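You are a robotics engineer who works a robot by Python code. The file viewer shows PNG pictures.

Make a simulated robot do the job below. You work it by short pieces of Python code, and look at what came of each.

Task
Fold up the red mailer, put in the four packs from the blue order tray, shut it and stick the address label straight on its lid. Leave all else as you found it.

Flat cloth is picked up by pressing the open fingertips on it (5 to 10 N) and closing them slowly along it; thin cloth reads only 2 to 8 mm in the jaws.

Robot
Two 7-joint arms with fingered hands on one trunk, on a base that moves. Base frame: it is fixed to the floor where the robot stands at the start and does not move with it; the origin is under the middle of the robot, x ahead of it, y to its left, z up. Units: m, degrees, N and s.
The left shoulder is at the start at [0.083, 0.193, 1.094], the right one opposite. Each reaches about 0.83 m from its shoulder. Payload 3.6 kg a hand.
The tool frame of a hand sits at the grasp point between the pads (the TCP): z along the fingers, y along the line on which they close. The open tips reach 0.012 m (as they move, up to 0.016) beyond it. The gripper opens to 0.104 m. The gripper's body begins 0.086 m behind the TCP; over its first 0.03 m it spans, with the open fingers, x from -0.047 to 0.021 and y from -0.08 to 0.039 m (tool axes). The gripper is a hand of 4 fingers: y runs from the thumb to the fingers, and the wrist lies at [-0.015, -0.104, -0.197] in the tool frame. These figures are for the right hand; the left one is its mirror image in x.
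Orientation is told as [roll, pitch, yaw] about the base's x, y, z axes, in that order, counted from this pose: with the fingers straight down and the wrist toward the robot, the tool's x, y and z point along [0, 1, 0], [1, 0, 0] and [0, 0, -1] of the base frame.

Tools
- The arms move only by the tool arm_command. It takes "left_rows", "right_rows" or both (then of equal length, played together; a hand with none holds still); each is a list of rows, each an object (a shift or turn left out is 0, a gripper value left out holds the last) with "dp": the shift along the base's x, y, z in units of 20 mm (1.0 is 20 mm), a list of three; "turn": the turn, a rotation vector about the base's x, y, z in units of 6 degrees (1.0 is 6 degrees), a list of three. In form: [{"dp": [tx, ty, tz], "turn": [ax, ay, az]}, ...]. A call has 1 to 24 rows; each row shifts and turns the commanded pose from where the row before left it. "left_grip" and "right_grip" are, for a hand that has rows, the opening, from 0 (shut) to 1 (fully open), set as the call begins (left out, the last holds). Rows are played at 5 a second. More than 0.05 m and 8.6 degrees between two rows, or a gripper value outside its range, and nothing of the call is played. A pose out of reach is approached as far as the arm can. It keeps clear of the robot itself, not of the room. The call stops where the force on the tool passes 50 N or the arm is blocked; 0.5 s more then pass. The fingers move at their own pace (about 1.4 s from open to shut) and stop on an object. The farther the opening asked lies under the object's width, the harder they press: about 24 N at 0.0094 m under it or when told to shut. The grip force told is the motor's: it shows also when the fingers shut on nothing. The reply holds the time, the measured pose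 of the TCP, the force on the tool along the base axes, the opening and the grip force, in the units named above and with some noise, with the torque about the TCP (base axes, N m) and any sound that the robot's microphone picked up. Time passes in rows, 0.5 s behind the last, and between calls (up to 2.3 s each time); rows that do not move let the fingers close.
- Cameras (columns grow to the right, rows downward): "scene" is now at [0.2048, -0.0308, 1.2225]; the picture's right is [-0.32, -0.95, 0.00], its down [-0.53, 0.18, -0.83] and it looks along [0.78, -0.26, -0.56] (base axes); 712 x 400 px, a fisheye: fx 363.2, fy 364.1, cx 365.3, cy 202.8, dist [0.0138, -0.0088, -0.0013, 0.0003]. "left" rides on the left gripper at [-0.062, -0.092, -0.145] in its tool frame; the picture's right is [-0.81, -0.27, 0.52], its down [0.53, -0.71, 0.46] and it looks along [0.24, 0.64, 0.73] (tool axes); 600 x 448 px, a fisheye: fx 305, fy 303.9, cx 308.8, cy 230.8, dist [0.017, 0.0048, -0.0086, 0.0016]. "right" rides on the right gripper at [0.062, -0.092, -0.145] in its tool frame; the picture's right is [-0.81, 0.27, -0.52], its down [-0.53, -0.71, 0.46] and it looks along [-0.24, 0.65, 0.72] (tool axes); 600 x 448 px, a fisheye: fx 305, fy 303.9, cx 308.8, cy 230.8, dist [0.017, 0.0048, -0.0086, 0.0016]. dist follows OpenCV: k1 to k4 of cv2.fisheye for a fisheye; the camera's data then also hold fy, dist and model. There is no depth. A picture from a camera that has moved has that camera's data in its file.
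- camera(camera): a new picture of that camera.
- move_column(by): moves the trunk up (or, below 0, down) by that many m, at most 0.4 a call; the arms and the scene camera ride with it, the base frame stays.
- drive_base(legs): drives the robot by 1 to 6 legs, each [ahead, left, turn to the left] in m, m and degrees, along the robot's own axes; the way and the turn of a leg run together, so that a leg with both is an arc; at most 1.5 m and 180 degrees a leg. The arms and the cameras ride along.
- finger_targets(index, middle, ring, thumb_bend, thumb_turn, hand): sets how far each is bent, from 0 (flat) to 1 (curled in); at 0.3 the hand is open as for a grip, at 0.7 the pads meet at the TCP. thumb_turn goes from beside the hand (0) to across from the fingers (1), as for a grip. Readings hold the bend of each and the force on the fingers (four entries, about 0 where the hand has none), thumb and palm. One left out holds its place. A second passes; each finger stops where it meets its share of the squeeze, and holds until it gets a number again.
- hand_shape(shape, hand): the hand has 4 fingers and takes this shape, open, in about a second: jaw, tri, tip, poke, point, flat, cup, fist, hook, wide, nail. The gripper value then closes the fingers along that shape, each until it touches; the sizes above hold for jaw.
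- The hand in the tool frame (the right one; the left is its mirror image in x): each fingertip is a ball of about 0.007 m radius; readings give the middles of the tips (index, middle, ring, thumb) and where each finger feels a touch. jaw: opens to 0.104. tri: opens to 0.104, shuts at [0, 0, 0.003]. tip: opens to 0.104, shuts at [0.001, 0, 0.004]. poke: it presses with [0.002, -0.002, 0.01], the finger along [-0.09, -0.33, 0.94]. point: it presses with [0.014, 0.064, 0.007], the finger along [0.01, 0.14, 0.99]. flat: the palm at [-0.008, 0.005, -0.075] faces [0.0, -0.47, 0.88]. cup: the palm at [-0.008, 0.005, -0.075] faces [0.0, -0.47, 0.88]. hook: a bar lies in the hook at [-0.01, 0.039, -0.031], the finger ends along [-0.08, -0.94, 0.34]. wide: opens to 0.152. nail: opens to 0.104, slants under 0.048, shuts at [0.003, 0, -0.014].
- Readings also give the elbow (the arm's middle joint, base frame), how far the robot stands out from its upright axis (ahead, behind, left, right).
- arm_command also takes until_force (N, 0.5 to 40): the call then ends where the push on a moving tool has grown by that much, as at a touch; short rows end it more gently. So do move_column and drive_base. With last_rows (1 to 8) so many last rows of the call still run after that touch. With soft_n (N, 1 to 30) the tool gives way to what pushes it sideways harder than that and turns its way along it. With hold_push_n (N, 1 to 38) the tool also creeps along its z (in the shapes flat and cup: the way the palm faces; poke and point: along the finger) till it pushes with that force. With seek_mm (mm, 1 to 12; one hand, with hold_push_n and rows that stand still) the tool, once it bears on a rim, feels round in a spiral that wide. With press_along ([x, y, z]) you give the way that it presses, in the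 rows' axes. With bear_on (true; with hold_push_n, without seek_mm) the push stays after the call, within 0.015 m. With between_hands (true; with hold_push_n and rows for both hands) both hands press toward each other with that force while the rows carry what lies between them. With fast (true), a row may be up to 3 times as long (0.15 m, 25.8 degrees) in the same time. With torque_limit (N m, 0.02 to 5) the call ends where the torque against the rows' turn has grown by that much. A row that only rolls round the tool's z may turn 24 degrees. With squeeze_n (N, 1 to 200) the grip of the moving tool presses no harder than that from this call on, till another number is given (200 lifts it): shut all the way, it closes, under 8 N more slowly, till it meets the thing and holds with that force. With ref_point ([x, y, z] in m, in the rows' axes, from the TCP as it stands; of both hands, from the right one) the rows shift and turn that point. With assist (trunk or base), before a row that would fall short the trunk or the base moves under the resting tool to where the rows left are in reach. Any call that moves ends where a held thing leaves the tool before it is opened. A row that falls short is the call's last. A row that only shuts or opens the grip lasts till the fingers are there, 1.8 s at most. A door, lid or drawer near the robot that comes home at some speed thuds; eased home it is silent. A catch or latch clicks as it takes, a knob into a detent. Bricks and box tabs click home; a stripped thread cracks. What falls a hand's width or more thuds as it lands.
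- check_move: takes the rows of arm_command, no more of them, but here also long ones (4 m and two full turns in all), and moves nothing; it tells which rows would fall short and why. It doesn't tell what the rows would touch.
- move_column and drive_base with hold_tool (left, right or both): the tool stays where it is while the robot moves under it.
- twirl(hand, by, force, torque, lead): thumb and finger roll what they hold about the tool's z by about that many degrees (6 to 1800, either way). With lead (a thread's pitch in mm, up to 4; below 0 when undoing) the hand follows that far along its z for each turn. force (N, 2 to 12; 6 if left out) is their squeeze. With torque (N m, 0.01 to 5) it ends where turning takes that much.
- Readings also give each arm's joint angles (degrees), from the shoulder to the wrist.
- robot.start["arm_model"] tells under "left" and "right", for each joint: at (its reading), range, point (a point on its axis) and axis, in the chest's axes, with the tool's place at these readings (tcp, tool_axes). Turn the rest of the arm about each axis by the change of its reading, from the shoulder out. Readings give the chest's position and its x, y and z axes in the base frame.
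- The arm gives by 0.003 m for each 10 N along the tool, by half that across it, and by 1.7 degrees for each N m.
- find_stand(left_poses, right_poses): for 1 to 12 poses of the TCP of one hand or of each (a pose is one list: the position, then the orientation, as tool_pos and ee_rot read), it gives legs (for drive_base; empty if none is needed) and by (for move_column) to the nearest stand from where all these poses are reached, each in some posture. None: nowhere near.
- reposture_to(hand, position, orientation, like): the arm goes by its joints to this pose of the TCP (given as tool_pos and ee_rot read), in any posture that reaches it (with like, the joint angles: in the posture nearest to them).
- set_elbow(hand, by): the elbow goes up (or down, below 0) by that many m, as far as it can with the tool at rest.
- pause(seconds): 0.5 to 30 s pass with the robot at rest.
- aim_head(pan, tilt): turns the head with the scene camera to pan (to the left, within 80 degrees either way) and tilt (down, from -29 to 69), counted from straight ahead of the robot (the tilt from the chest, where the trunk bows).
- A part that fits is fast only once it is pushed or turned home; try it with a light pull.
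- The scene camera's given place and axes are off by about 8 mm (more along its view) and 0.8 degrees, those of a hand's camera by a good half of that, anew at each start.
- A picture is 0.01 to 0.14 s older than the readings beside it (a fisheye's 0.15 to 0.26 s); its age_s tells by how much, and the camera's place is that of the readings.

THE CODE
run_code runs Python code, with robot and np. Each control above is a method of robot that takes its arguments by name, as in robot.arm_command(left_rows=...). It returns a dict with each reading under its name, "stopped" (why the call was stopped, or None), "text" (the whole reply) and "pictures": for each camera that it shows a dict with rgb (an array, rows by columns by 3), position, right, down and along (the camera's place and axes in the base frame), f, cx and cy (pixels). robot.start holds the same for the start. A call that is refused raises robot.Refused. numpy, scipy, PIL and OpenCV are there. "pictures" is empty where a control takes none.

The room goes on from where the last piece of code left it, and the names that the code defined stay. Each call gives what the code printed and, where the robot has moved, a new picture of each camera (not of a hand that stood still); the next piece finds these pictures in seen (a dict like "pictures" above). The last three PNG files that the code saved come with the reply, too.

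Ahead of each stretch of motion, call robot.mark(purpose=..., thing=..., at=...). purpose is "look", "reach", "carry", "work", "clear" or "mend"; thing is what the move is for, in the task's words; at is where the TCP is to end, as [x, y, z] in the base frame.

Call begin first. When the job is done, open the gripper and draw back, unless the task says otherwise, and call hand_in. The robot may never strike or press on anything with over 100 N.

Request:
begin()

```text
The code runs in /workdir/runs/start0.
time_s: 0.0
left_tool_pos: [0.4692, 0.1221, 1.1295]
left_ee_rot: [0.2, 0.0, 0.0]
left_force: [-0.3, 0.1, 0.0]
left_torque: [0.0, -0.02, -0.02]
left_gripper_width: 0.1037
left_grasp_force: 0.1
left_shape: jaw
left_bend: [0.3, 0.3, 0.3, 0.3, 0.97]
left_finger forces: [0.1, 0.0, 0.0, 0.1, 0.1, 0.0]
left_fingertips: [[-0.0063, 0.0587, 0.0029], [0.0117, 0.0589, 0.0044], [0.0282, 0.06, -0.0002], [0.0001, -0.0593, 0.0021]]
left_joint angles: [133.2, 38.6, -53.6, 115.5, 78.1, -115.2, 67.6]
left_elbow: [0.3335, 0.3681, 1.1566]
right_tool_pos: [0.4889, -0.3341, 1.1386]
right_ee_rot: [0.1, 0.0, 0.1]
right_force: [0.1, 0.0, -0.2]
right_torque: [0.03, -0.01, -0.05]
right_gripper_width: 0.1035
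right_grasp_force: 0.0
right_shape: jaw
right_bend: [0.3, 0.3, 0.3, 0.3, 0.97]
right_finger forces: [0.1, 0.1, 0.0, 0.1, 0.0, 0.1]
right_fingertips: [[0.006, 0.0583, 0.0034], [-0.0111, 0.0589, 0.0046], [-0.0276, 0.0583, -0.0003], [0.0003, -0.0593, 0.0019]]
right_joint angles: [27.9, 121.0, 28.2, 103.7, 109.0, -68.1, 28.3]
right_elbow: [0.1233, -0.4542, 1.2635]
trunk travel left (down, up): [-0.325, 0.211]
robot x, y, heading: [0.0001, -0.0013, 0.0]
stands out: [0.564, 0.279, 0.444, 0.53]
chest position: [0.0664, -0.0, 1.1046]
chest axes: [[0.8388, 0.0, -0.5444], [0.0, 1.0, 0.0], [0.5444, 0.0, 0.8388]]
head pan, tilt: [-18.5, 34.3]
at 0 s; pictures: scene, right, left
```

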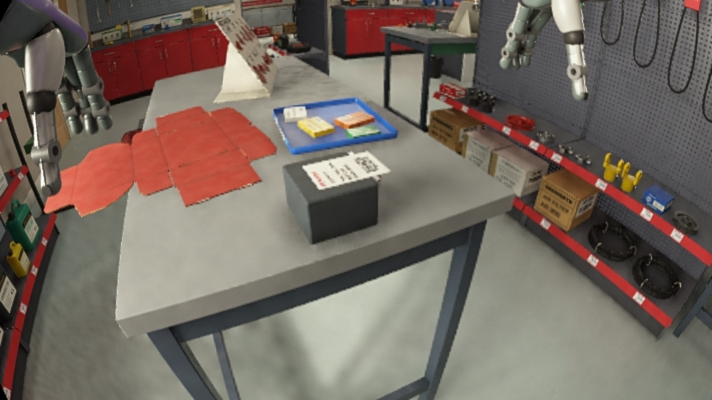

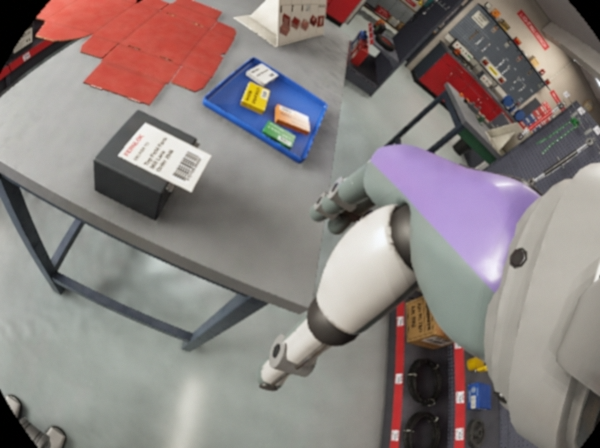

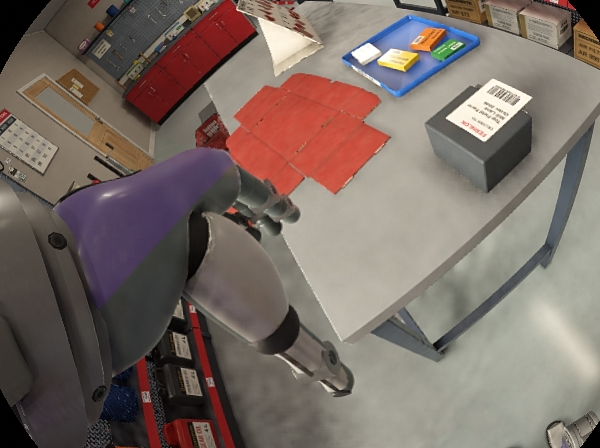

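```python
import numpy as np, cv2, os
from PIL import Image
print(os.getcwd(), os.listdir('.'))
s=robot.start
for k,v in s.items():
    if k not in('pictures','text'): print(k, v)
for k,p in s['pictures'].items():
    print(k,{a:b for a,b in p.items() if a!='rgb'})
def up(p,name,box=None,sc=3):
    im=Image.fromarray(p['rgb'])
    if box: im=im.crop(box)
    im=im.resize((im.width*sc,im.height*sc),Image.BICUBIC); im.save(name)
up(s['pictures']['scene'],'a.png',(30,0,430,260),4)
up(s['pictures']['left'],'b.png',(200,0,560,220),4)
up(s['pictures']['right'],'c.png',(20,0,360,230),4)
```

```text
/workdir/runs/start0 ['now.json', '.link', '.new', '.mark', '.shown', 'printed.txt', 'pics']
stopped None
time_s 0.0
left_tool_pos [0.4692, 0.1221, 1.1295]
left_ee_rot [0.2, 0.0, 0.0]
left_force [-0.3, 0.1, 0.0]
left_torque [0.0, -0.02, -0.02]
left_gripper_width 0.1037
left_grasp_force 0.1
left_shape jaw
left_bend [0.3, 0.3, 0.3, 0.3, 0.97]
left_finger forces [0.1, 0.0, 0.0, 0.1, 0.1, 0.0]
left_fingertips [[-0.0063, 0.0587, 0.0029], [0.0117, 0.0589, 0.0044], [0.0282, 0.06, -0.0002], [0.0001, -0.0593, 0.0021]]
left_joint angles [133.2, 38.6, -53.6, 115.5, 78.1, -115.2, 67.6]
left_elbow [0.3335, 0.3681, 1.1566]
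right_tool_pos [0.4889, -0.3341, 1.1386]
right_ee_rot [0.1, 0.0, 0.1]
right_force [0.1, 0.0, -0.2]
right_torque [0.03, -0.01, -0.05]
right_gripper_width 0.1035
right_grasp_force 0.0
right_shape jaw
right_bend [0.3, 0.3, 0.3, 0.3, 0.97]
right_finger forces [0.1, 0.1, 0.0, 0.1, 0.0, 0.1]
right_fingertips [[0.006, 0.0583, 0.0034], [-0.0111, 0.0589, 0.0046], [-0.0276, 0.0583, -0.0003], [0.0003, -0.0593, 0.0019]]
right_joint angles [27.9, 121.0, 28.2, 103.7, 109.0, -68.1, 28.3]
right_elbow [0.1233, -0.4542, 1.2635]
trunk travel left (down, up) [-0.325, 0.211]
robot x, y, heading [0.0001, -0.0013, 0.0]
stands out [0.564, 0.279, 0.444, 0.53]
chest position [0.0664, -0.0, 1.1046]
chest axes [[0.8388, 0.0, -0.5444], [0.0, 1.0, 0.0], [0.5444, 0.0, 0.8388]]
head pan, tilt [-18.5, 34.3]
arm_model {'left': {'at': [133.2, 38.65, -53.6, 115.5, 78.12, -115.17, 67.59], 'range': [[-66.0, 170.0], [-23.0, 147.0], [-147.0, 147.0], [2.0, 144.0], [-164.0, 164.0], [-115.0, 115.0], [-172.0, 172.0]], 'point': [[0.02, 0.1246, 0.0], [0.02, 0.1926, 0.0], [0.0733, 0.2511, 0.05], [0.1965, 0.3691, 0.1894], [0.1851, 0.3006, 0.2567], [0.13, 0.1368, 0.3489], [0.1817, 0.1368, 0.33]], 'axis': [[0.0, -1.0, 0.0], [-0.6845, 0.0, 0.729], [-0.5694, -0.6245, -0.5346], [0.8211, -0.4635, -0.3331], [0.281, 0.8362, -0.4709], [-0.3171, -0.3823, -0.868], [-0.9393, 0.0003, 0.343]], 'slides': [False, False, False, False, False, False, False], 'tcp': [0.3249, 0.1218, 0.2402], 'tool_axes': [[-0.0001, 1.0, -0.001], [0.8393, 0.0007, 0.5437], [0.5437, -0.0008, -0.8393]]}, 'right': {'at': [27.86, 120.96, 28.23, 103.69, 108.99, -68.13, 28.25], 'range': [[-66.0, 170.0], [-23.0, 147.0], [-147.0, 147.0], [2.0, 144.0], [-164.0, 164.0], [-115.0, 115.0], [-172.0, 172.0]], 'point': [[0.02, -0.1246, 0.0], [0.02, -0.1926, 0.0], [-0.0025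, -0.2729, 0.0426], [-0.0378, -0.4531, 0.1643], [0.0175, -0.4352, 0.2416], [0.1407, -0.3492, 0.3671], [0.1924, -0.3492, 0.3483]], 'axis': [[0.0, -1.0, 0.0], [-0.8841, 0.0, -0.4674], [-0.2404, -0.8576, 0.4548], [-0.7713, 0.4532, 0.4469], [0.6295, 0.4393, 0.6409], [0.1619, -0.8809, 0.4448], [0.9397, 0.0001, -0.3419]], 'slides': [False, False, False, False, False, False, False], 'tcp': [0.3358, -0.3341, 0.2586], 'tool_axes': [[-0.0001, 1.0, 0.0], [0.8386, 0.0001, 0.5447], [0.5447, 0.0001, -0.8386]]}}
scene {'position': array([ 0.2048, -0.0308,  1.2225]), 'right': array([-0.3171, -0.9484,  0.    ]), 'down': array([-0.5342,  0.1786, -0.8263]), 'along': array([ 0.7836, -0.262 , -0.5633]), 'f': 363.2, 'cx': 365.3, 'cy': 202.8, 'fy': 364.1, 'dist': array([ 0.0138, -0.0088, -0.0013,  0.0003]), 'model': 'fisheye', 'age_s': 0.226}
right {'position': array([ 0.3962, -0.2719,  1.2852]), 'right': array([ 0.2753, -0.8103,  0.5174]), 'down': array([-0.7131, -0.533 , -0.4554]), 'along': array([ 0.6448, -0.2435, -0.7245]), 'f': 305.0, 'cx': 308.8, 'cy': 230.8, 'fy': 303.9, 'dist': array([ 0.017 ,  0.0048, -0.0086,  0.0016]), 'model': 'fisheye', 'age_s': 0.225}
left {'position': array([0.3785, 0.0597, 1.2756]), 'right': array([-0.2754, -0.8111, -0.516 ]), 'down': array([-0.7142,  0.5319, -0.455 ]), 'along': array([ 0.6435,  0.2433, -0.7258]), 'f': 305.0, 'cx': 308.8, 'cy': 230.8, 'fy': 303.9, 'dist': array([ 0.017 ,  0.0048, -0.0086,  0.0016]), 'model': 'fisheye', 'age_s': 0.203}
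at 0 s; pictures: a.png, b.png, c.png
```

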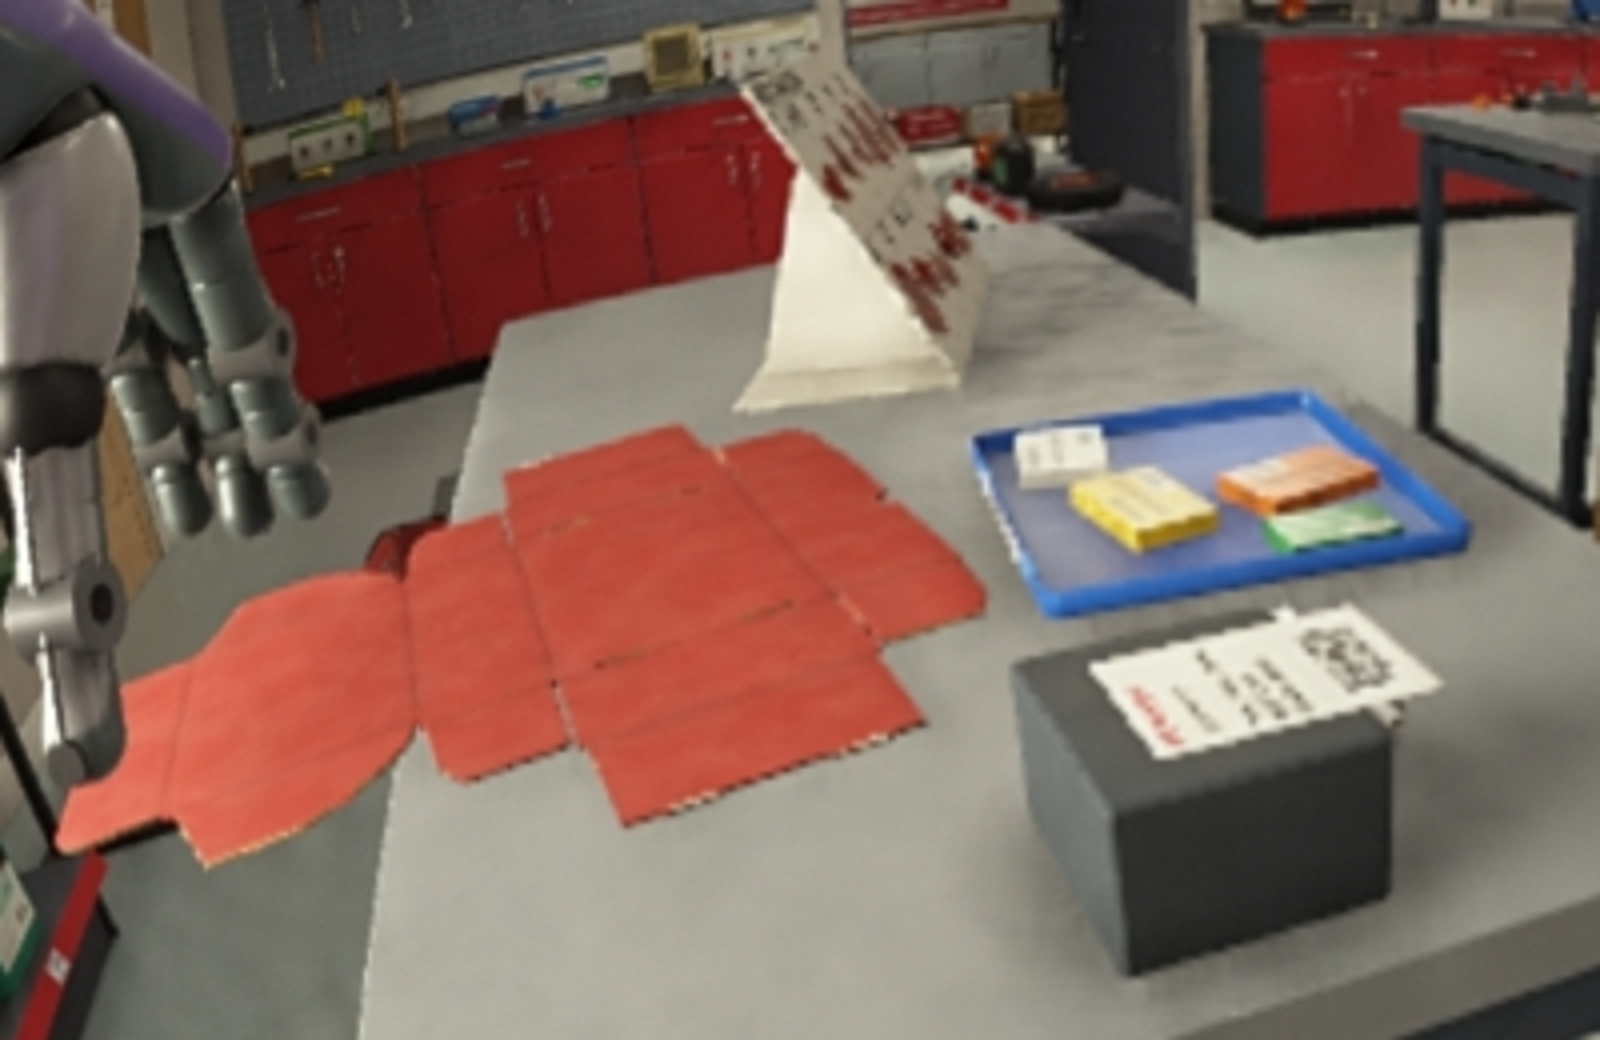

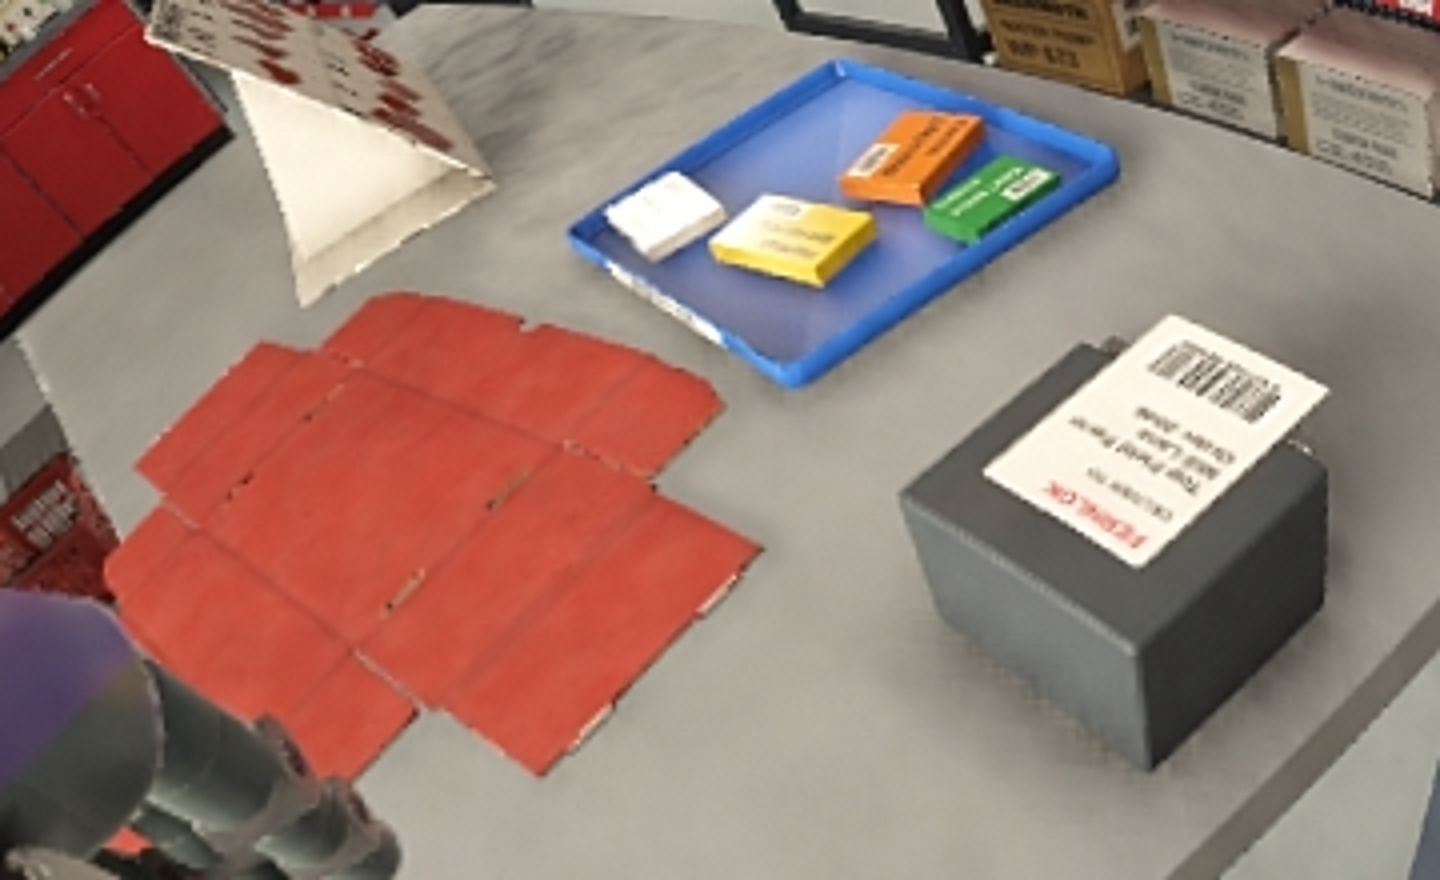

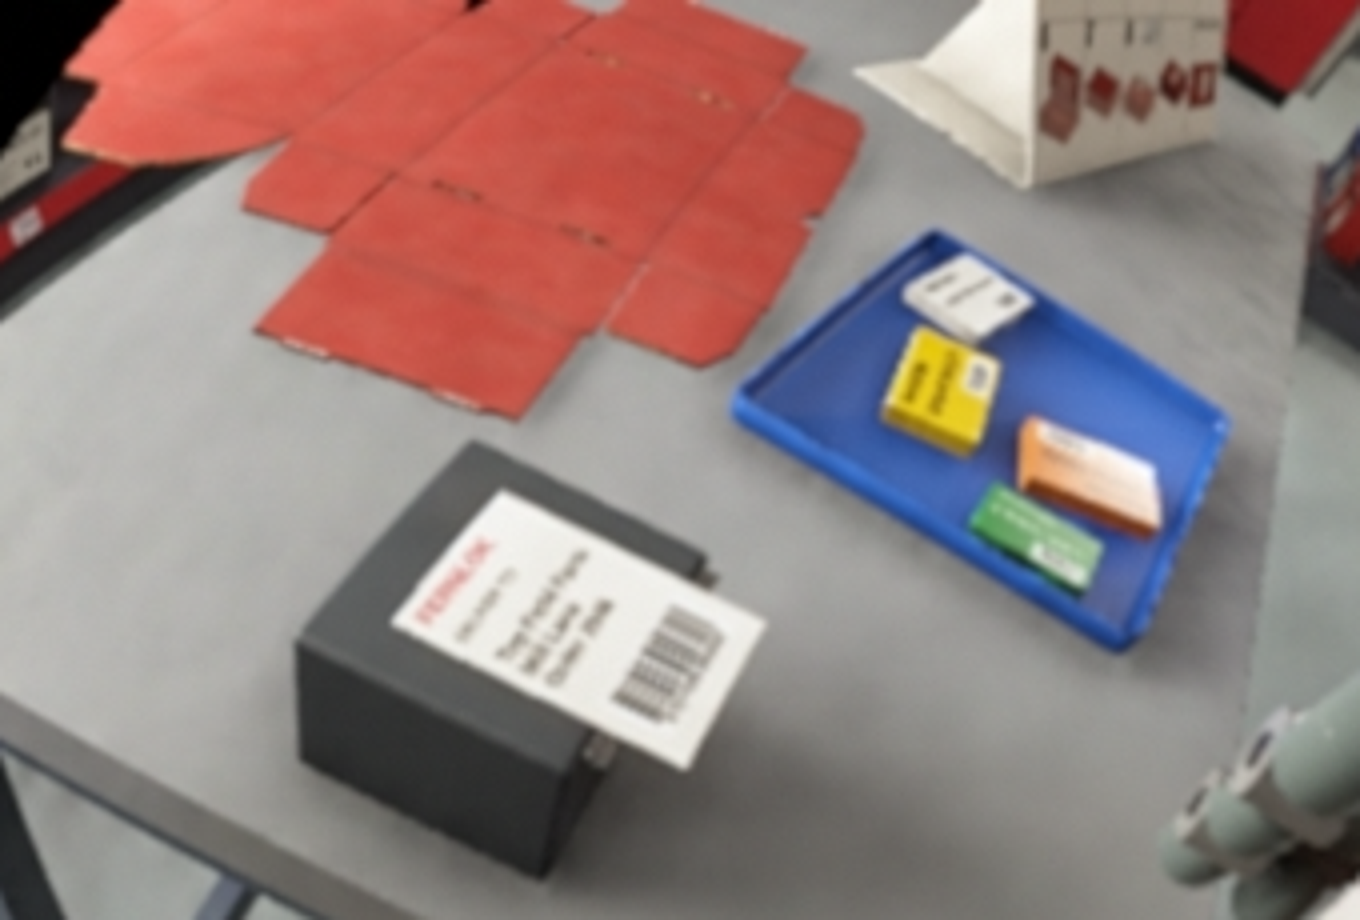

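```python
def ray(p,u,v):
    x=(u-p['cx'])/p['f']; y=(v-p['cy'])/p.get('fy',p['f'])
    td=np.hypot(x,y); k=p['dist']; t=td
    for _ in range(20):
        t2=t*t; f=t*(1+k[0]*t2+k[1]*t2**2+k[2]*t2**3+k[3]*t2**4)-td
        d=1+3*k[0]*t2+5*k[1]*t2**2+7*k[2]*t2**3+9*k[3]*t2**4; t-=f/d
    s=np.sin(t)/td if td>1e-9 else 1
    d=np.array(p['right'])*x*s+np.array(p['down'])*y*s+np.array(p['along'])*np.cos(t)
    return np.array(p['position'],float),d/np.linalg.norm(d)
def proj(p,X):
    X=np.asarray(X,float)-p['position']
    x=X@p['right'];y=X@p['down'];z=X@p['along']
    r=np.hypot(x,y)+1e-12;t=np.arctan2(r,z);k=p['dist'];t2=t*t
    td=t*(1+k[0]*t2+k[1]*t2**2+k[2]*t2**3+k[3]*t2**4)
    return np.stack([p['cx']+p['f']*td*x/r,p['cy']+p.get('fy',p['f'])*td*y/r],-1)
def tri(*obs):
    A=np.zeros((3,3));b=np.zeros(3);R=[]
    for p,u,v in obs:
        o,d=ray(p,u,v);M=np.eye(3)-np.outer(d,d);A+=M;b+=M@o;R.append((o,M))
    X=np.linalg.solve(A,b)
    return X,[round(float(np.linalg.norm(M@(X-o))),4) for o,M in R]
def onz(p,u,v,z):
    o,d=ray(p,u,v);return o+d*(z-o[2])/d[2]
def ortho(p,z,x0,x1,y0,y1,res=0.001):
    xs=np.arange(x1,x0,-res);ys=np.arange(y1,y0,-res)
    X,Y=np.meshgrid(xs,ys,indexing='ij')
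    uv=proj(p,np.stack([X,Y,np.full_like(X,z)],-1)).astype(np.float32)
    return cv2.remap(p['rgb'],uv[...,0],uv[...,1],cv2.INTER_CUBIC)
P0=robot.start['pictures'];S,L,R=P0['scene'],P0['left'],P0['right']
def a(u,v):return (S,30+(u+.5)/4-.5,(v+.5)/4-.5)
def b(u,v):return (L,200+(u+.5)/4-.5,(v+.5)/4-.5)
def c(u,v):return (R,20+(u+.5)/4-.5,(v+.5)/4-.5)
np.set_printoptions(precision=4,suppress=True,linewidth=160)
for n,o in dict(near1=[a(625,827),b(540,775),c(252,330)],near2=[a(925,722),b(763,548),c(518,420)],far2=[a(682,425),b(260,342),c(808,50)],far1=[a(504,472),b(135,467)],
  lab1=[a(1090,665),b(982,472),c(503,490)],lab2=[a(1158,757),b(1140,567),c(392,622)],lab3=[a(1443,684),b(1330,388),c(688,770)],lab4=[a(1352,603),b(1172,314),c(767,622)],
  disp=[a(1130,975),b(1150,770),c(300,758)],card=[a(733,411),b(303,305),c(853,70)],card2=[a(962,386),b(495,186),c(1028,186)],
  tray1=[a(1050,603),b(792,372),c(737,400)],tray2=[a(1466,525),b(1112,152),c(1128,640)],tray3=[a(1308,393),b(838,62),c(1225,415)],tray4=[a(975,438),b(572,232),c(933,233)]).items():
    print(n,*tri(*o))
```

```text
near1 [0.7522 0.1152 0.8927] [0.0023, 0.0051, 0.0044]
near2 [ 0.7961 -0.0253  0.8921] [0.0011, 0.0046, 0.004]
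far2 [1.3393 0.1404 0.8945] [0.007, 0.0117, 0.0074]
far1 [1.4049 0.3069 0.8612] [0.0019, 0.0019]
lab1 [ 0.6892 -0.0913  0.9637] [0.0008, 0.0035, 0.0032]
lab2 [ 0.6147 -0.1027  0.9641] [0.0005, 0.0025, 0.0029]
lab3 [ 0.6316 -0.2133  0.9642] [0.0012, 0.0035, 0.0035]
lab4 [ 0.7045 -0.2017  0.9651] [0.0005, 0.0038, 0.0033]
disp [ 0.5905 -0.0812  0.8937] [0.0004, 0.0028, 0.0028]
card [1.3391 0.096  0.8984] [0.0054, 0.0109, 0.007]
card2 [ 1.3299 -0.0861  0.8924] [0.0068, 0.0099, 0.0053]
tray1 [ 0.8801 -0.0976  0.9034] [0.0027, 0.0063, 0.0039]
tray2 [ 0.8899 -0.331   0.9095] [0.0023, 0.0087, 0.0064]
tray3 [ 1.1503 -0.3165  0.911 ] [0.0067, 0.0095, 0.0047]
tray4 [ 1.1398 -0.0835  0.9093] [0.0032, 0.0089, 0.0064]
at 0 s; pictures: none, as the robot has not moved
```

```python
from PIL import ImageDraw
def orthoim(p,z,x0,x1,y0,y1,res=0.001,name='o.png',grid=0.1):
    im=Image.fromarray(ortho(p,z,x0,x1,y0,y1,res));d=ImageDraw.Draw(im)
    if grid:
        for x in np.arange(np.ceil(x0/grid)*grid,x1,grid):
            r=(x1-x)/res; d.line([(0,r),(12,r)],fill=(0,255,255)); d.text((14,r-5),'%.2f'%x,fill=(0,255,255))
            for y in np.arange(np.ceil(y0/grid)*grid,y1,grid):
                cc=(y1-y)/res; d.line([(cc-3,r),(cc+3,r)],fill=(0,255,255));d.line([(cc,r-3),(cc,r+3)],fill=(0,255,255))
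        for y in np.arange(np.ceil(y0/grid)*grid,y1,grid):
            cc=(y1-y)/res; d.text((cc-10,2),'%.2f'%y,fill=(0,255,255))
    im.save(name)
orthoim(S,0.892,0.4,1.9,-0.6,0.7,0.00125,'a.png')
orthoim(L,0.892,0.4,1.9,-0.6,0.7,0.00125,'b.png')
orthoim(R,0.892,0.4,1.9,-0.6,0.7,0.00125,'c.png')
```

```text
at 0 s; pictures: a.png, b.png, c.png
```

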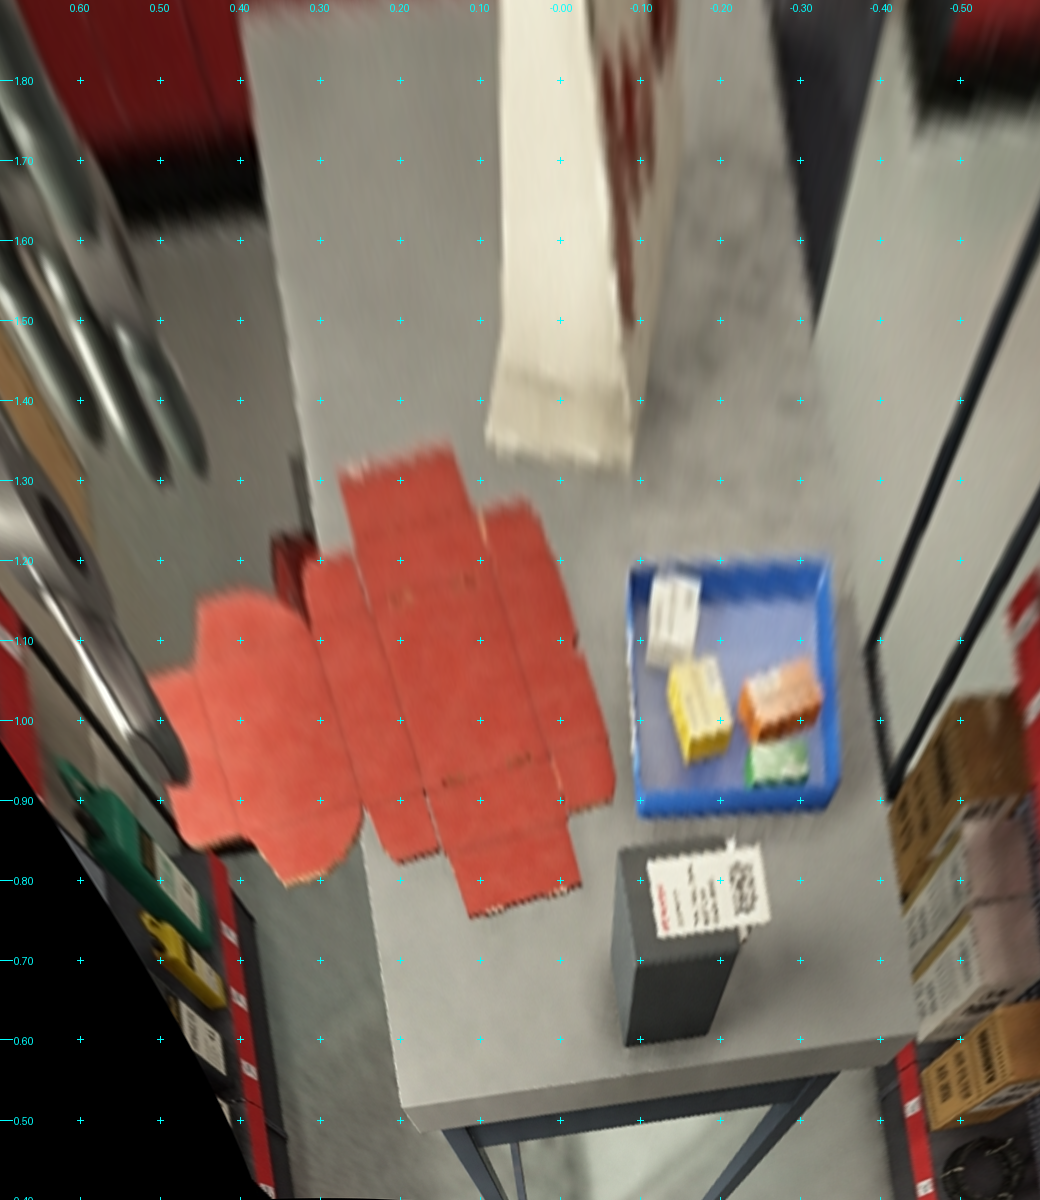

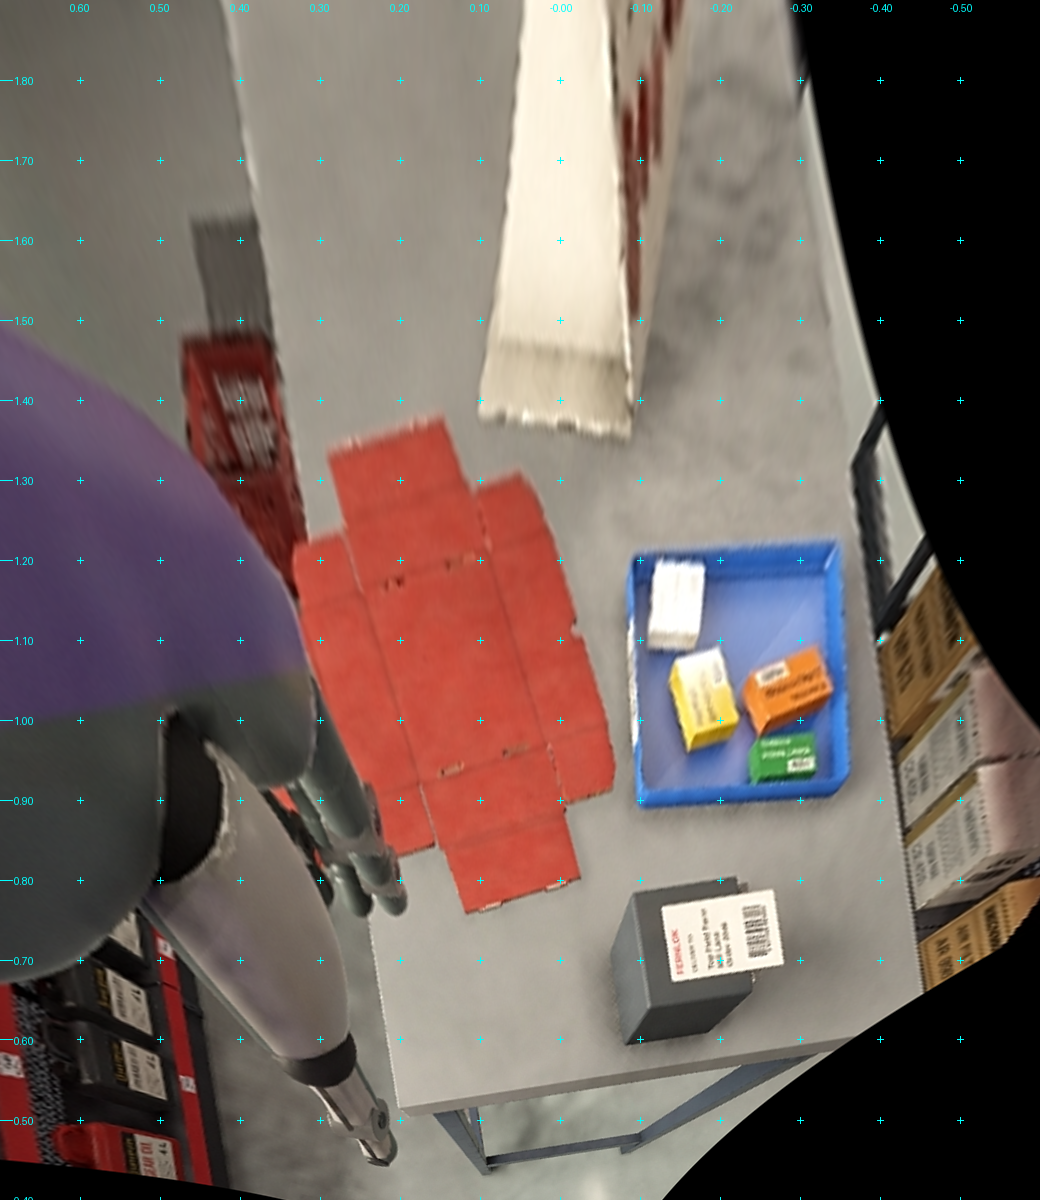

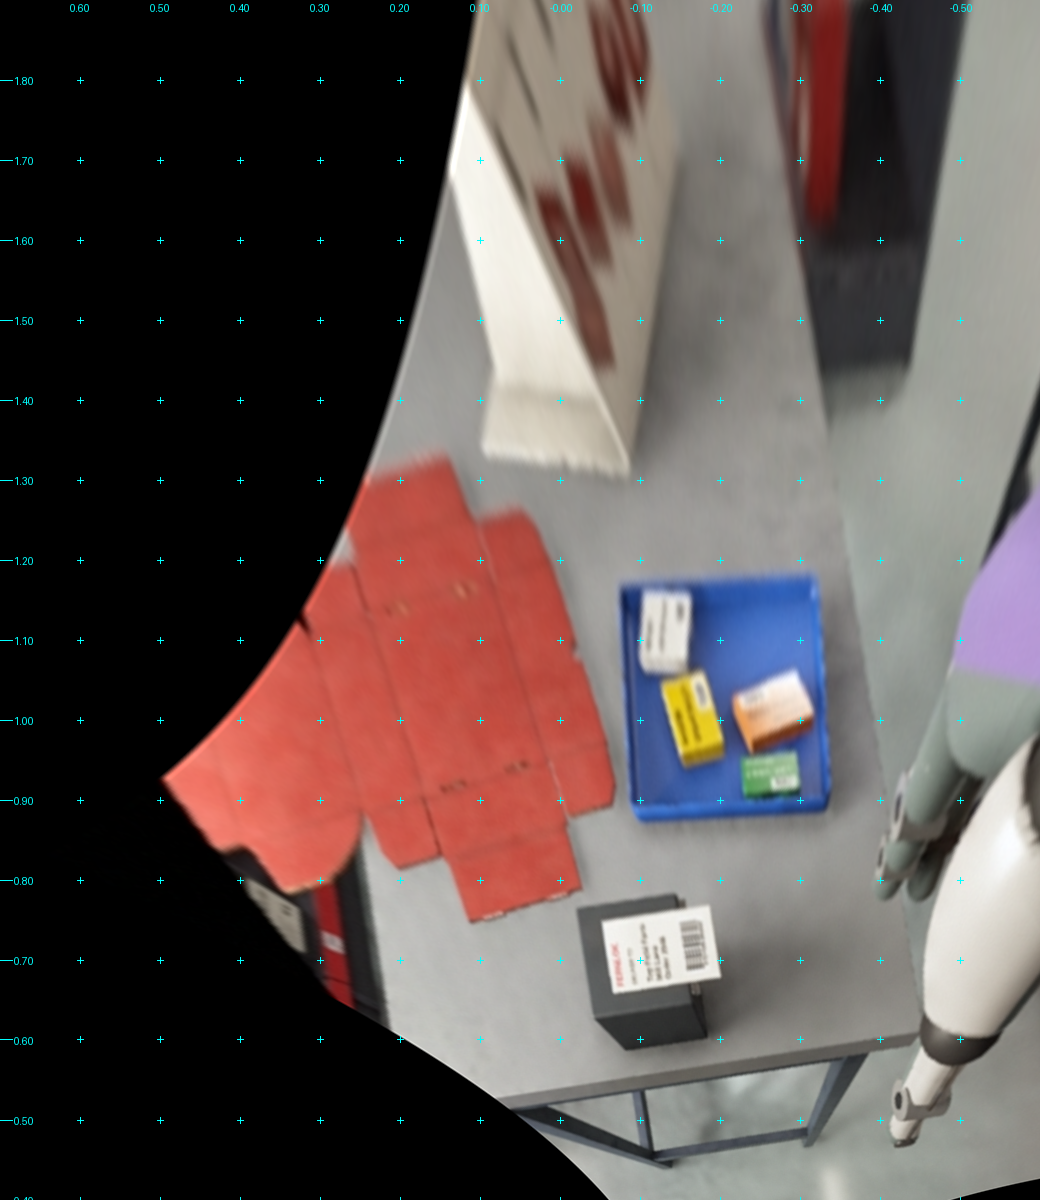

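```python
orthoim(S,0.0,-0.5,3.5,-2.5,1.7,0.004,'a.png',grid=0.5)
up(S,'b.png',(356,0,712,400),3)
orthoim(R,0.0,-0.5,3.5,-2.5,1.7,0.004,'c.png',grid=0.5)
```

```text
at 0 s; pictures: a.png, b.png, c.png
```

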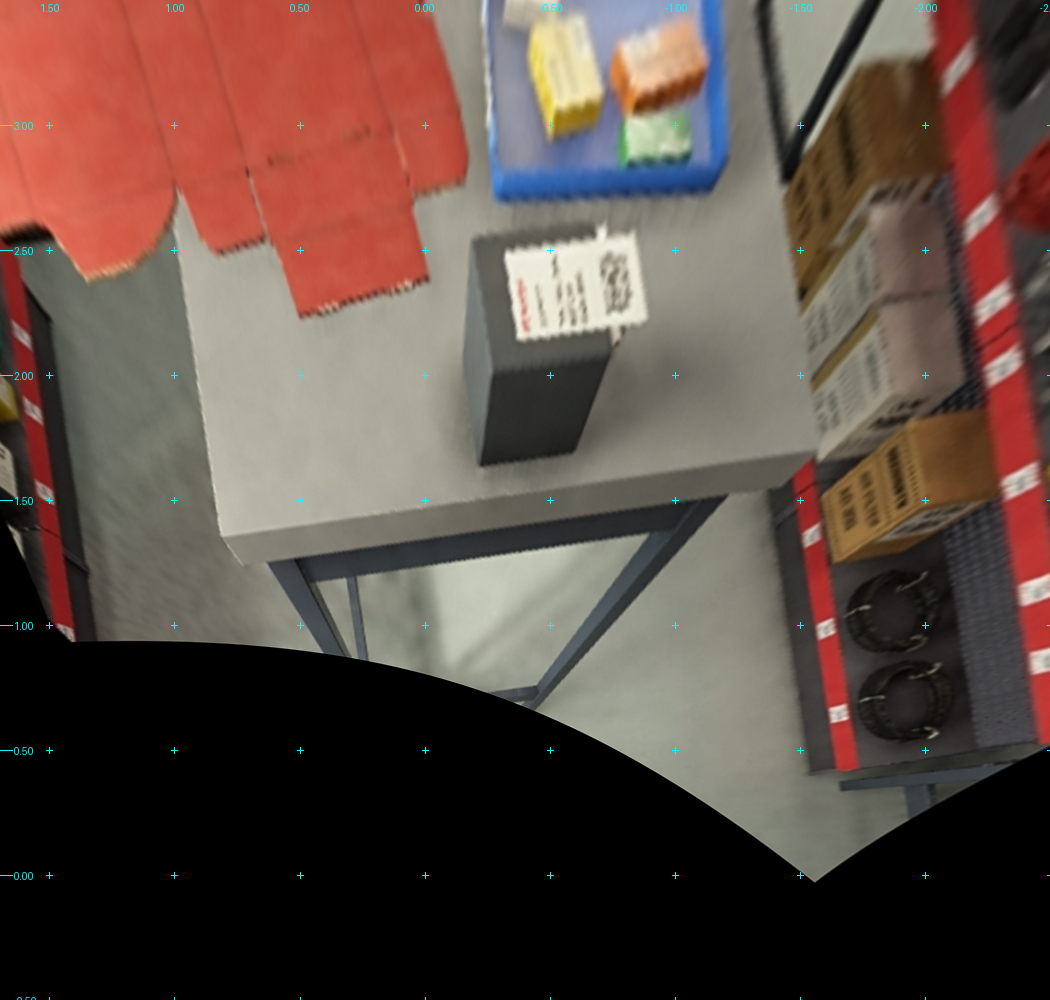

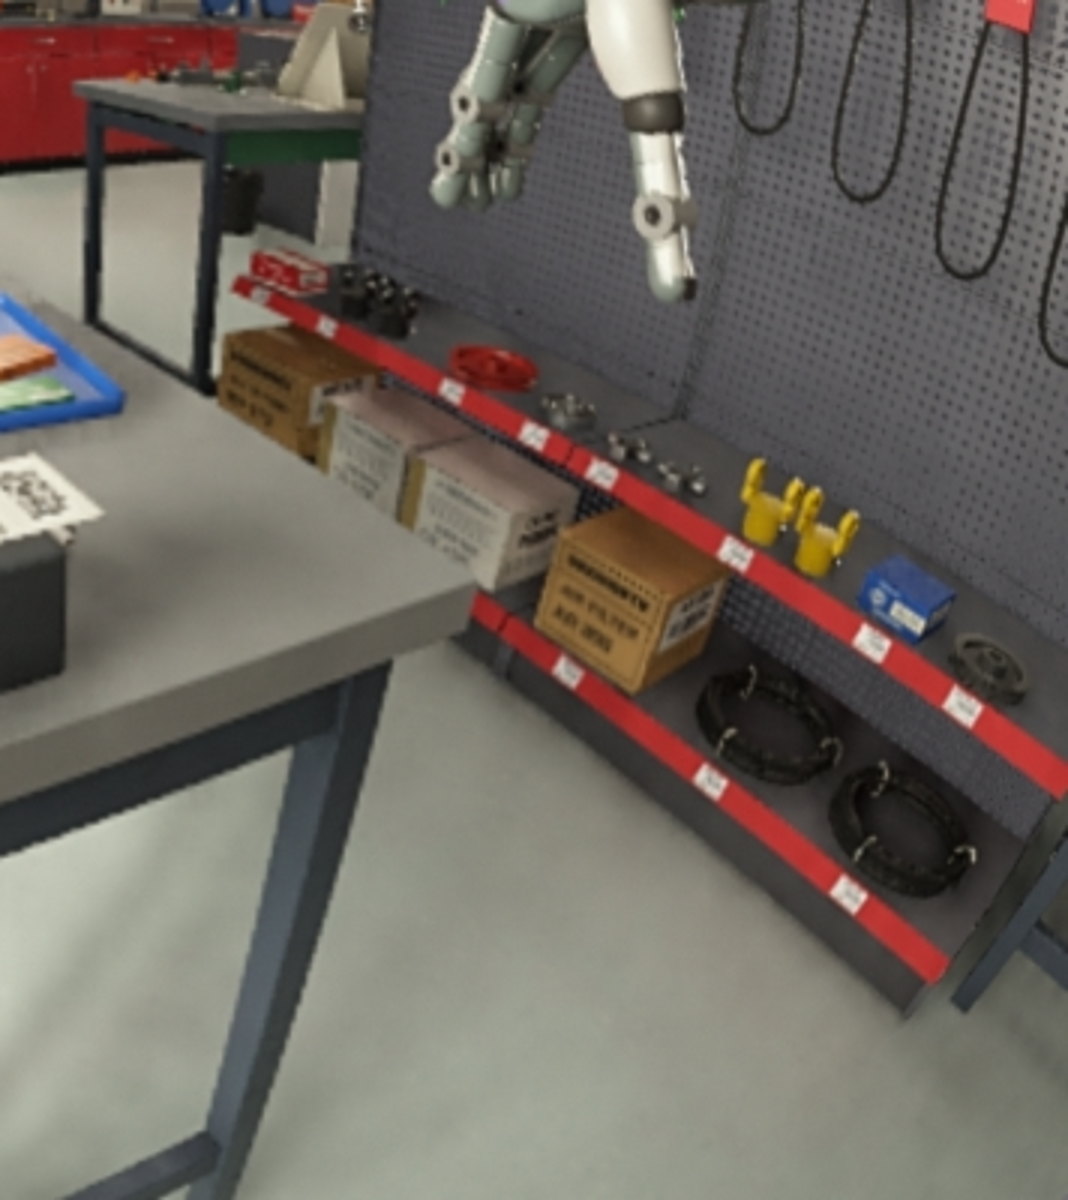

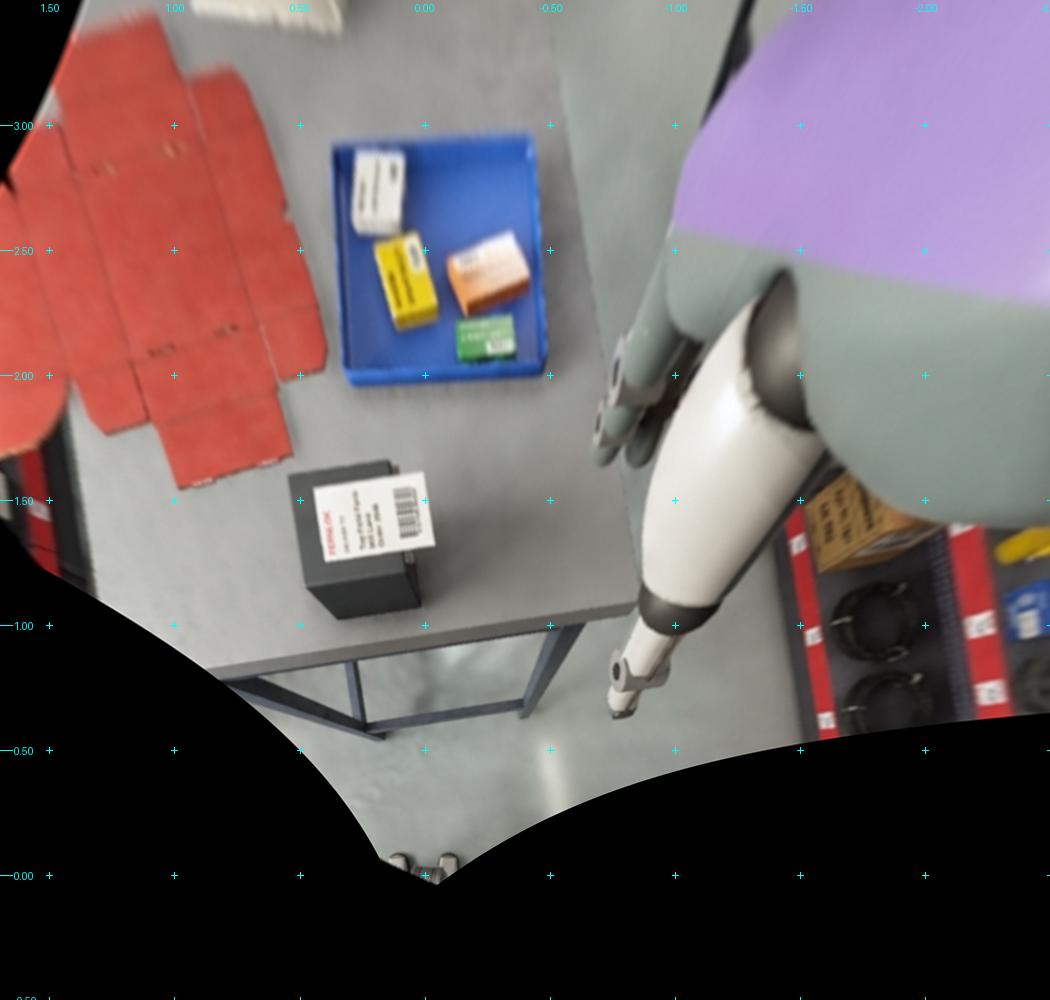

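```python
up(R,'a.png',(0,340,140,448),8)
up(L,'b.png',(480,350,600,448),8)
print('card top',*tri(a(742,92),b(148,38)))
print('foot', onz(R,12,400,0.03), onz(R,58,432,0.03))
for pts in ([[1.05,0.125,0.9,0,0,107]],[[1.03,0.28,0.9,0,0,107]]):
    r=robot.find_stand(left_poses=pts,right_poses=pts); print(r)
# table corners
print(onz(S,117,319,0.892),onz(S,513,195,0.892),onz(S,156,81,0.892),onz(S,292,56,0.892))
help(robot)
```

```text
card top [1.5437 0.0634 1.1313] [0.0057, 0.0057]
foot [0.0731 0.109  0.03  ] [ 0.0774 -0.0985  0.03  ]
{'stopped': None, 'text': 'legs: [[1.05, -0.45, 0.0], [0.0, 0.0, 90.0]]\nby: 0.1', 'legs': [[1.05, -0.45, 0.0], [0.0, 0.0, 90.0]], 'by': 0.1, 'pictures': {}}
{'stopped': None, 'text': 'legs: [[0.75, 0.45, 0.0], [0.0, 0.0, -15.0]]\nby: 0.0', 'legs': [[0.75, 0.45, 0.0], [0.0, 0.0, -15.0]], 'by': 0.0, 'pictures': {}}
[0.5172 0.196  0.892 ] [ 0.605  -0.4396  0.892 ] [1.8747 0.3966 0.892 ] [ 1.9372 -0.2454  0.892 ]
Help on Robot in module __main__ object:

class Robot(builtins.object)
 |  Methods defined here:
 |
 |  __getattr__(self, name)
 |
 |  __init__(self)
 |      Initialize self.  See help(type(self)) for accurate signature.
 |
 |  ----------------------------------------------------------------------
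 |  Data descriptors defined here:
 |
 |  __dict__
 |      dictionary for instance variables
 |
 |  __weakref__
 |      list of weak references to the object
 |
 |  ----------------------------------------------------------------------
 |  Data and other attributes defined here:
 |
 |  Refused = <class '__main__.Refused'>
at 0 s; pictures: scene, a.png, b.png
```

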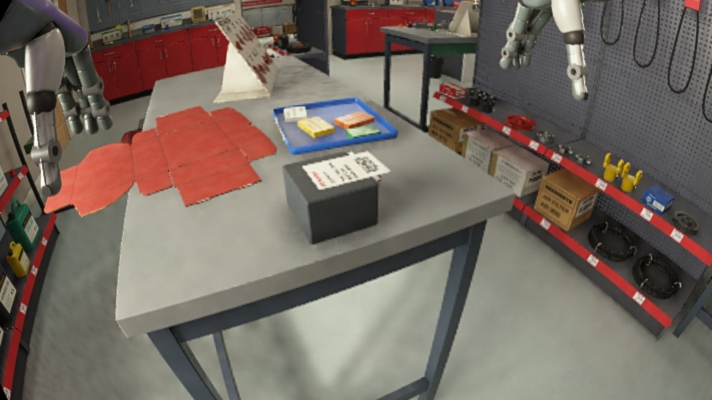

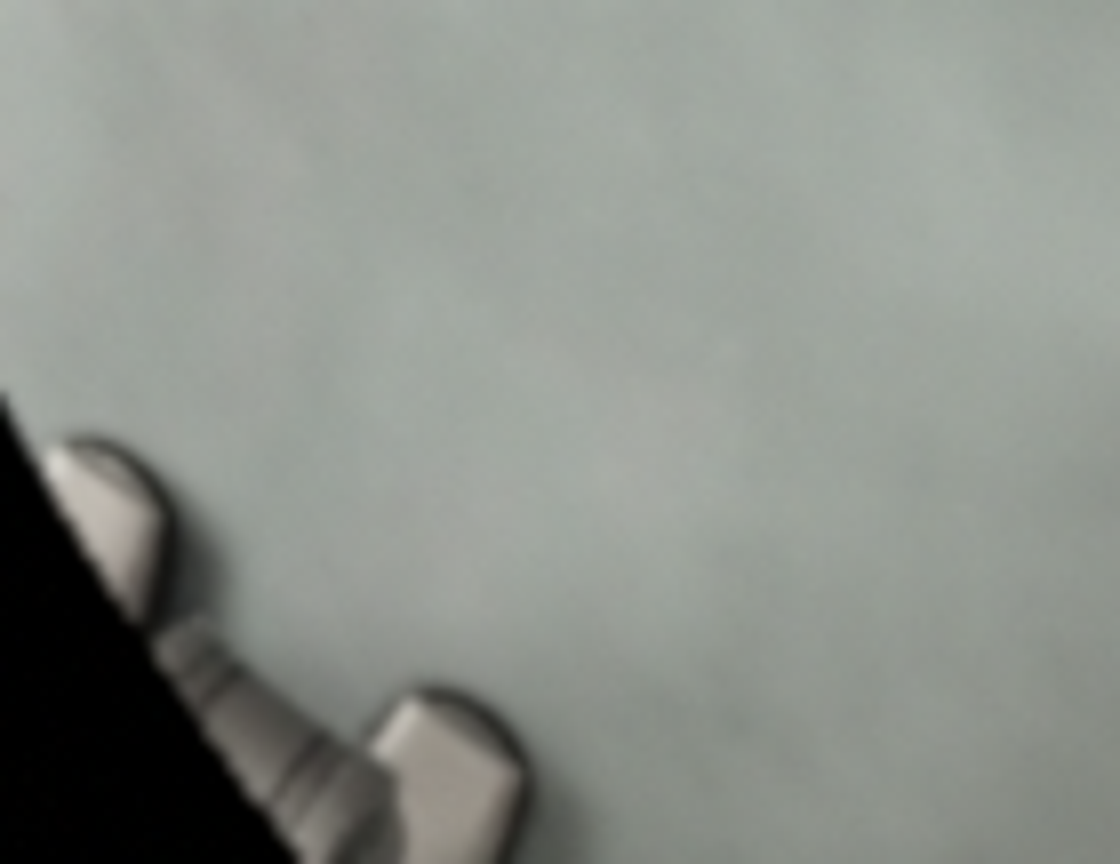

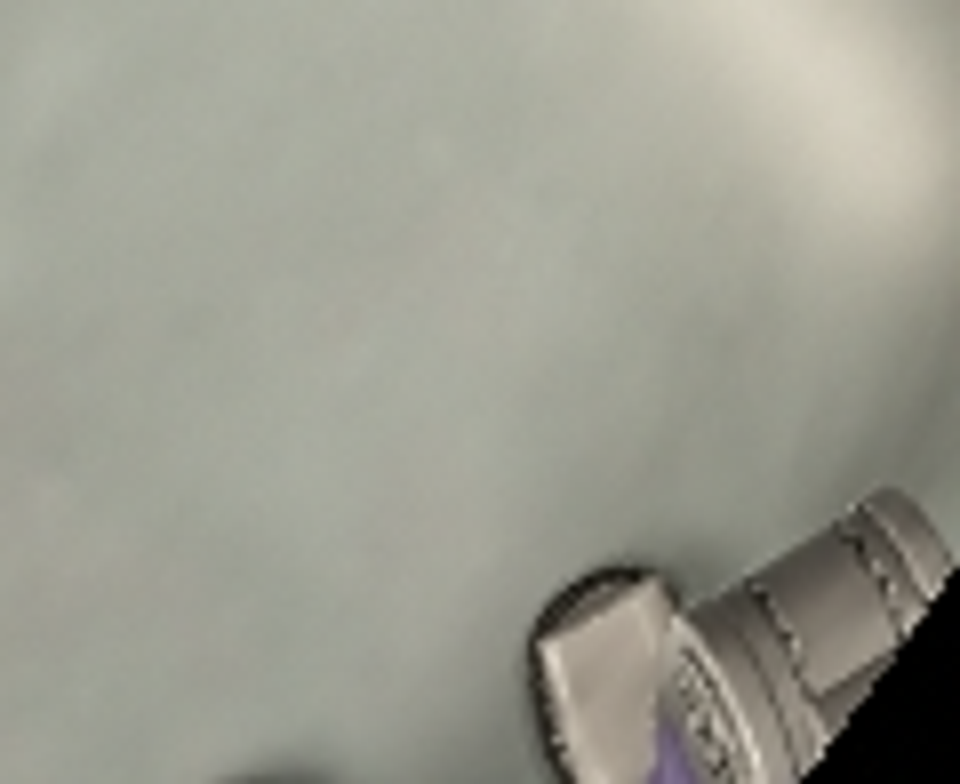

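```python
robot.mark(purpose="look",thing="the aisle beside the table",at=[0.489,-0.334,1.139])
r=robot.aim_head(pan=-75,tilt=45)
print(r['text'])
p=robot.camera(camera='scene')['pictures']['scene']
print({k:v for k,v in p.items() if k!='rgb'})
orthoim(p,0.0,-1.2,1.8,-2.2,0.6,0.004,'a.png',grid=0.5)
```

```text
time_s: 1.7
left_tool_pos: [0.4692, 0.1221, 1.1295]
left_ee_rot: [0.2, 0.0, 0.0]
left_force: [-0.6, -0.5, 0.4]
left_torque: [0.0, 0.01, 0.03]
left_gripper_width: 0.1037
left_grasp_force: 0.1
left_shape: jaw
left_bend: [0.3, 0.3, 0.3, 0.3, 0.97]
left_finger forces: [0.1, 0.1, 0.0, 0.0, 0.1, 0.1]
left_fingertips: [[-0.0063, 0.0587, 0.0029], [0.0117, 0.0589, 0.0044], [0.0282, 0.06, -0.0002], [0.0001, -0.0593, 0.0021]]
left_joint angles: [133.2, 38.6, -53.6, 115.5, 78.1, -115.2, 67.6]
left_elbow: [0.3335, 0.3681, 1.1566]
right_tool_pos: [0.4889, -0.3341, 1.1386]
right_ee_rot: [0.1, 0.0, 0.1]
right_force: [1.0, -0.7, 0.0]
right_torque: [-0.03, 0.0, 0.01]
right_gripper_width: 0.1035
right_grasp_force: 0.0
right_shape: jaw
right_bend: [0.3, 0.3, 0.3, 0.3, 0.97]
right_finger forces: [0.1, 0.0, 0.0, 0.0, 0.0, 0.0]
right_fingertips: [[0.006, 0.0583, 0.0034], [-0.0111, 0.0589, 0.0046], [-0.0276, 0.0583, -0.0003], [0.0003, -0.0593, 0.0019]]
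right_joint angles: [27.9, 121.0, 28.2, 103.7, 109.0, -68.1, 28.2]
right_elbow: [0.1233, -0.4542, 1.2635]
trunk travel left (down, up): [-0.325, 0.211]
robot x, y, heading: [0.0001, -0.0013, 0.0]
stands out: [0.564, 0.279, 0.444, 0.53]
chest position: [0.0663, -0.0, 1.1046]
chest axes: [[0.8388, 0.0, -0.5444], [0.0, 1.0, 0.0], [0.5444, 0.0, 0.8388]]
head pan, tilt: [-74.9, 44.9]
{'position': array([ 0.1358, -0.0858,  1.2052]), 'right': array([-0.9655, -0.2605,  0.    ]), 'down': array([-0.184 ,  0.6821, -0.7078]), 'along': array([ 0.1843, -0.6833, -0.7065]), 'f': 363.2, 'cx': 365.3, 'cy': 202.8, 'fy': 364.1, 'dist': array([ 0.0138, -0.0088, -0.0013,  0.0003]), 'model': 'fisheye', 'age_s': 0.258}
at 2 s; pictures: scene, a.png
```

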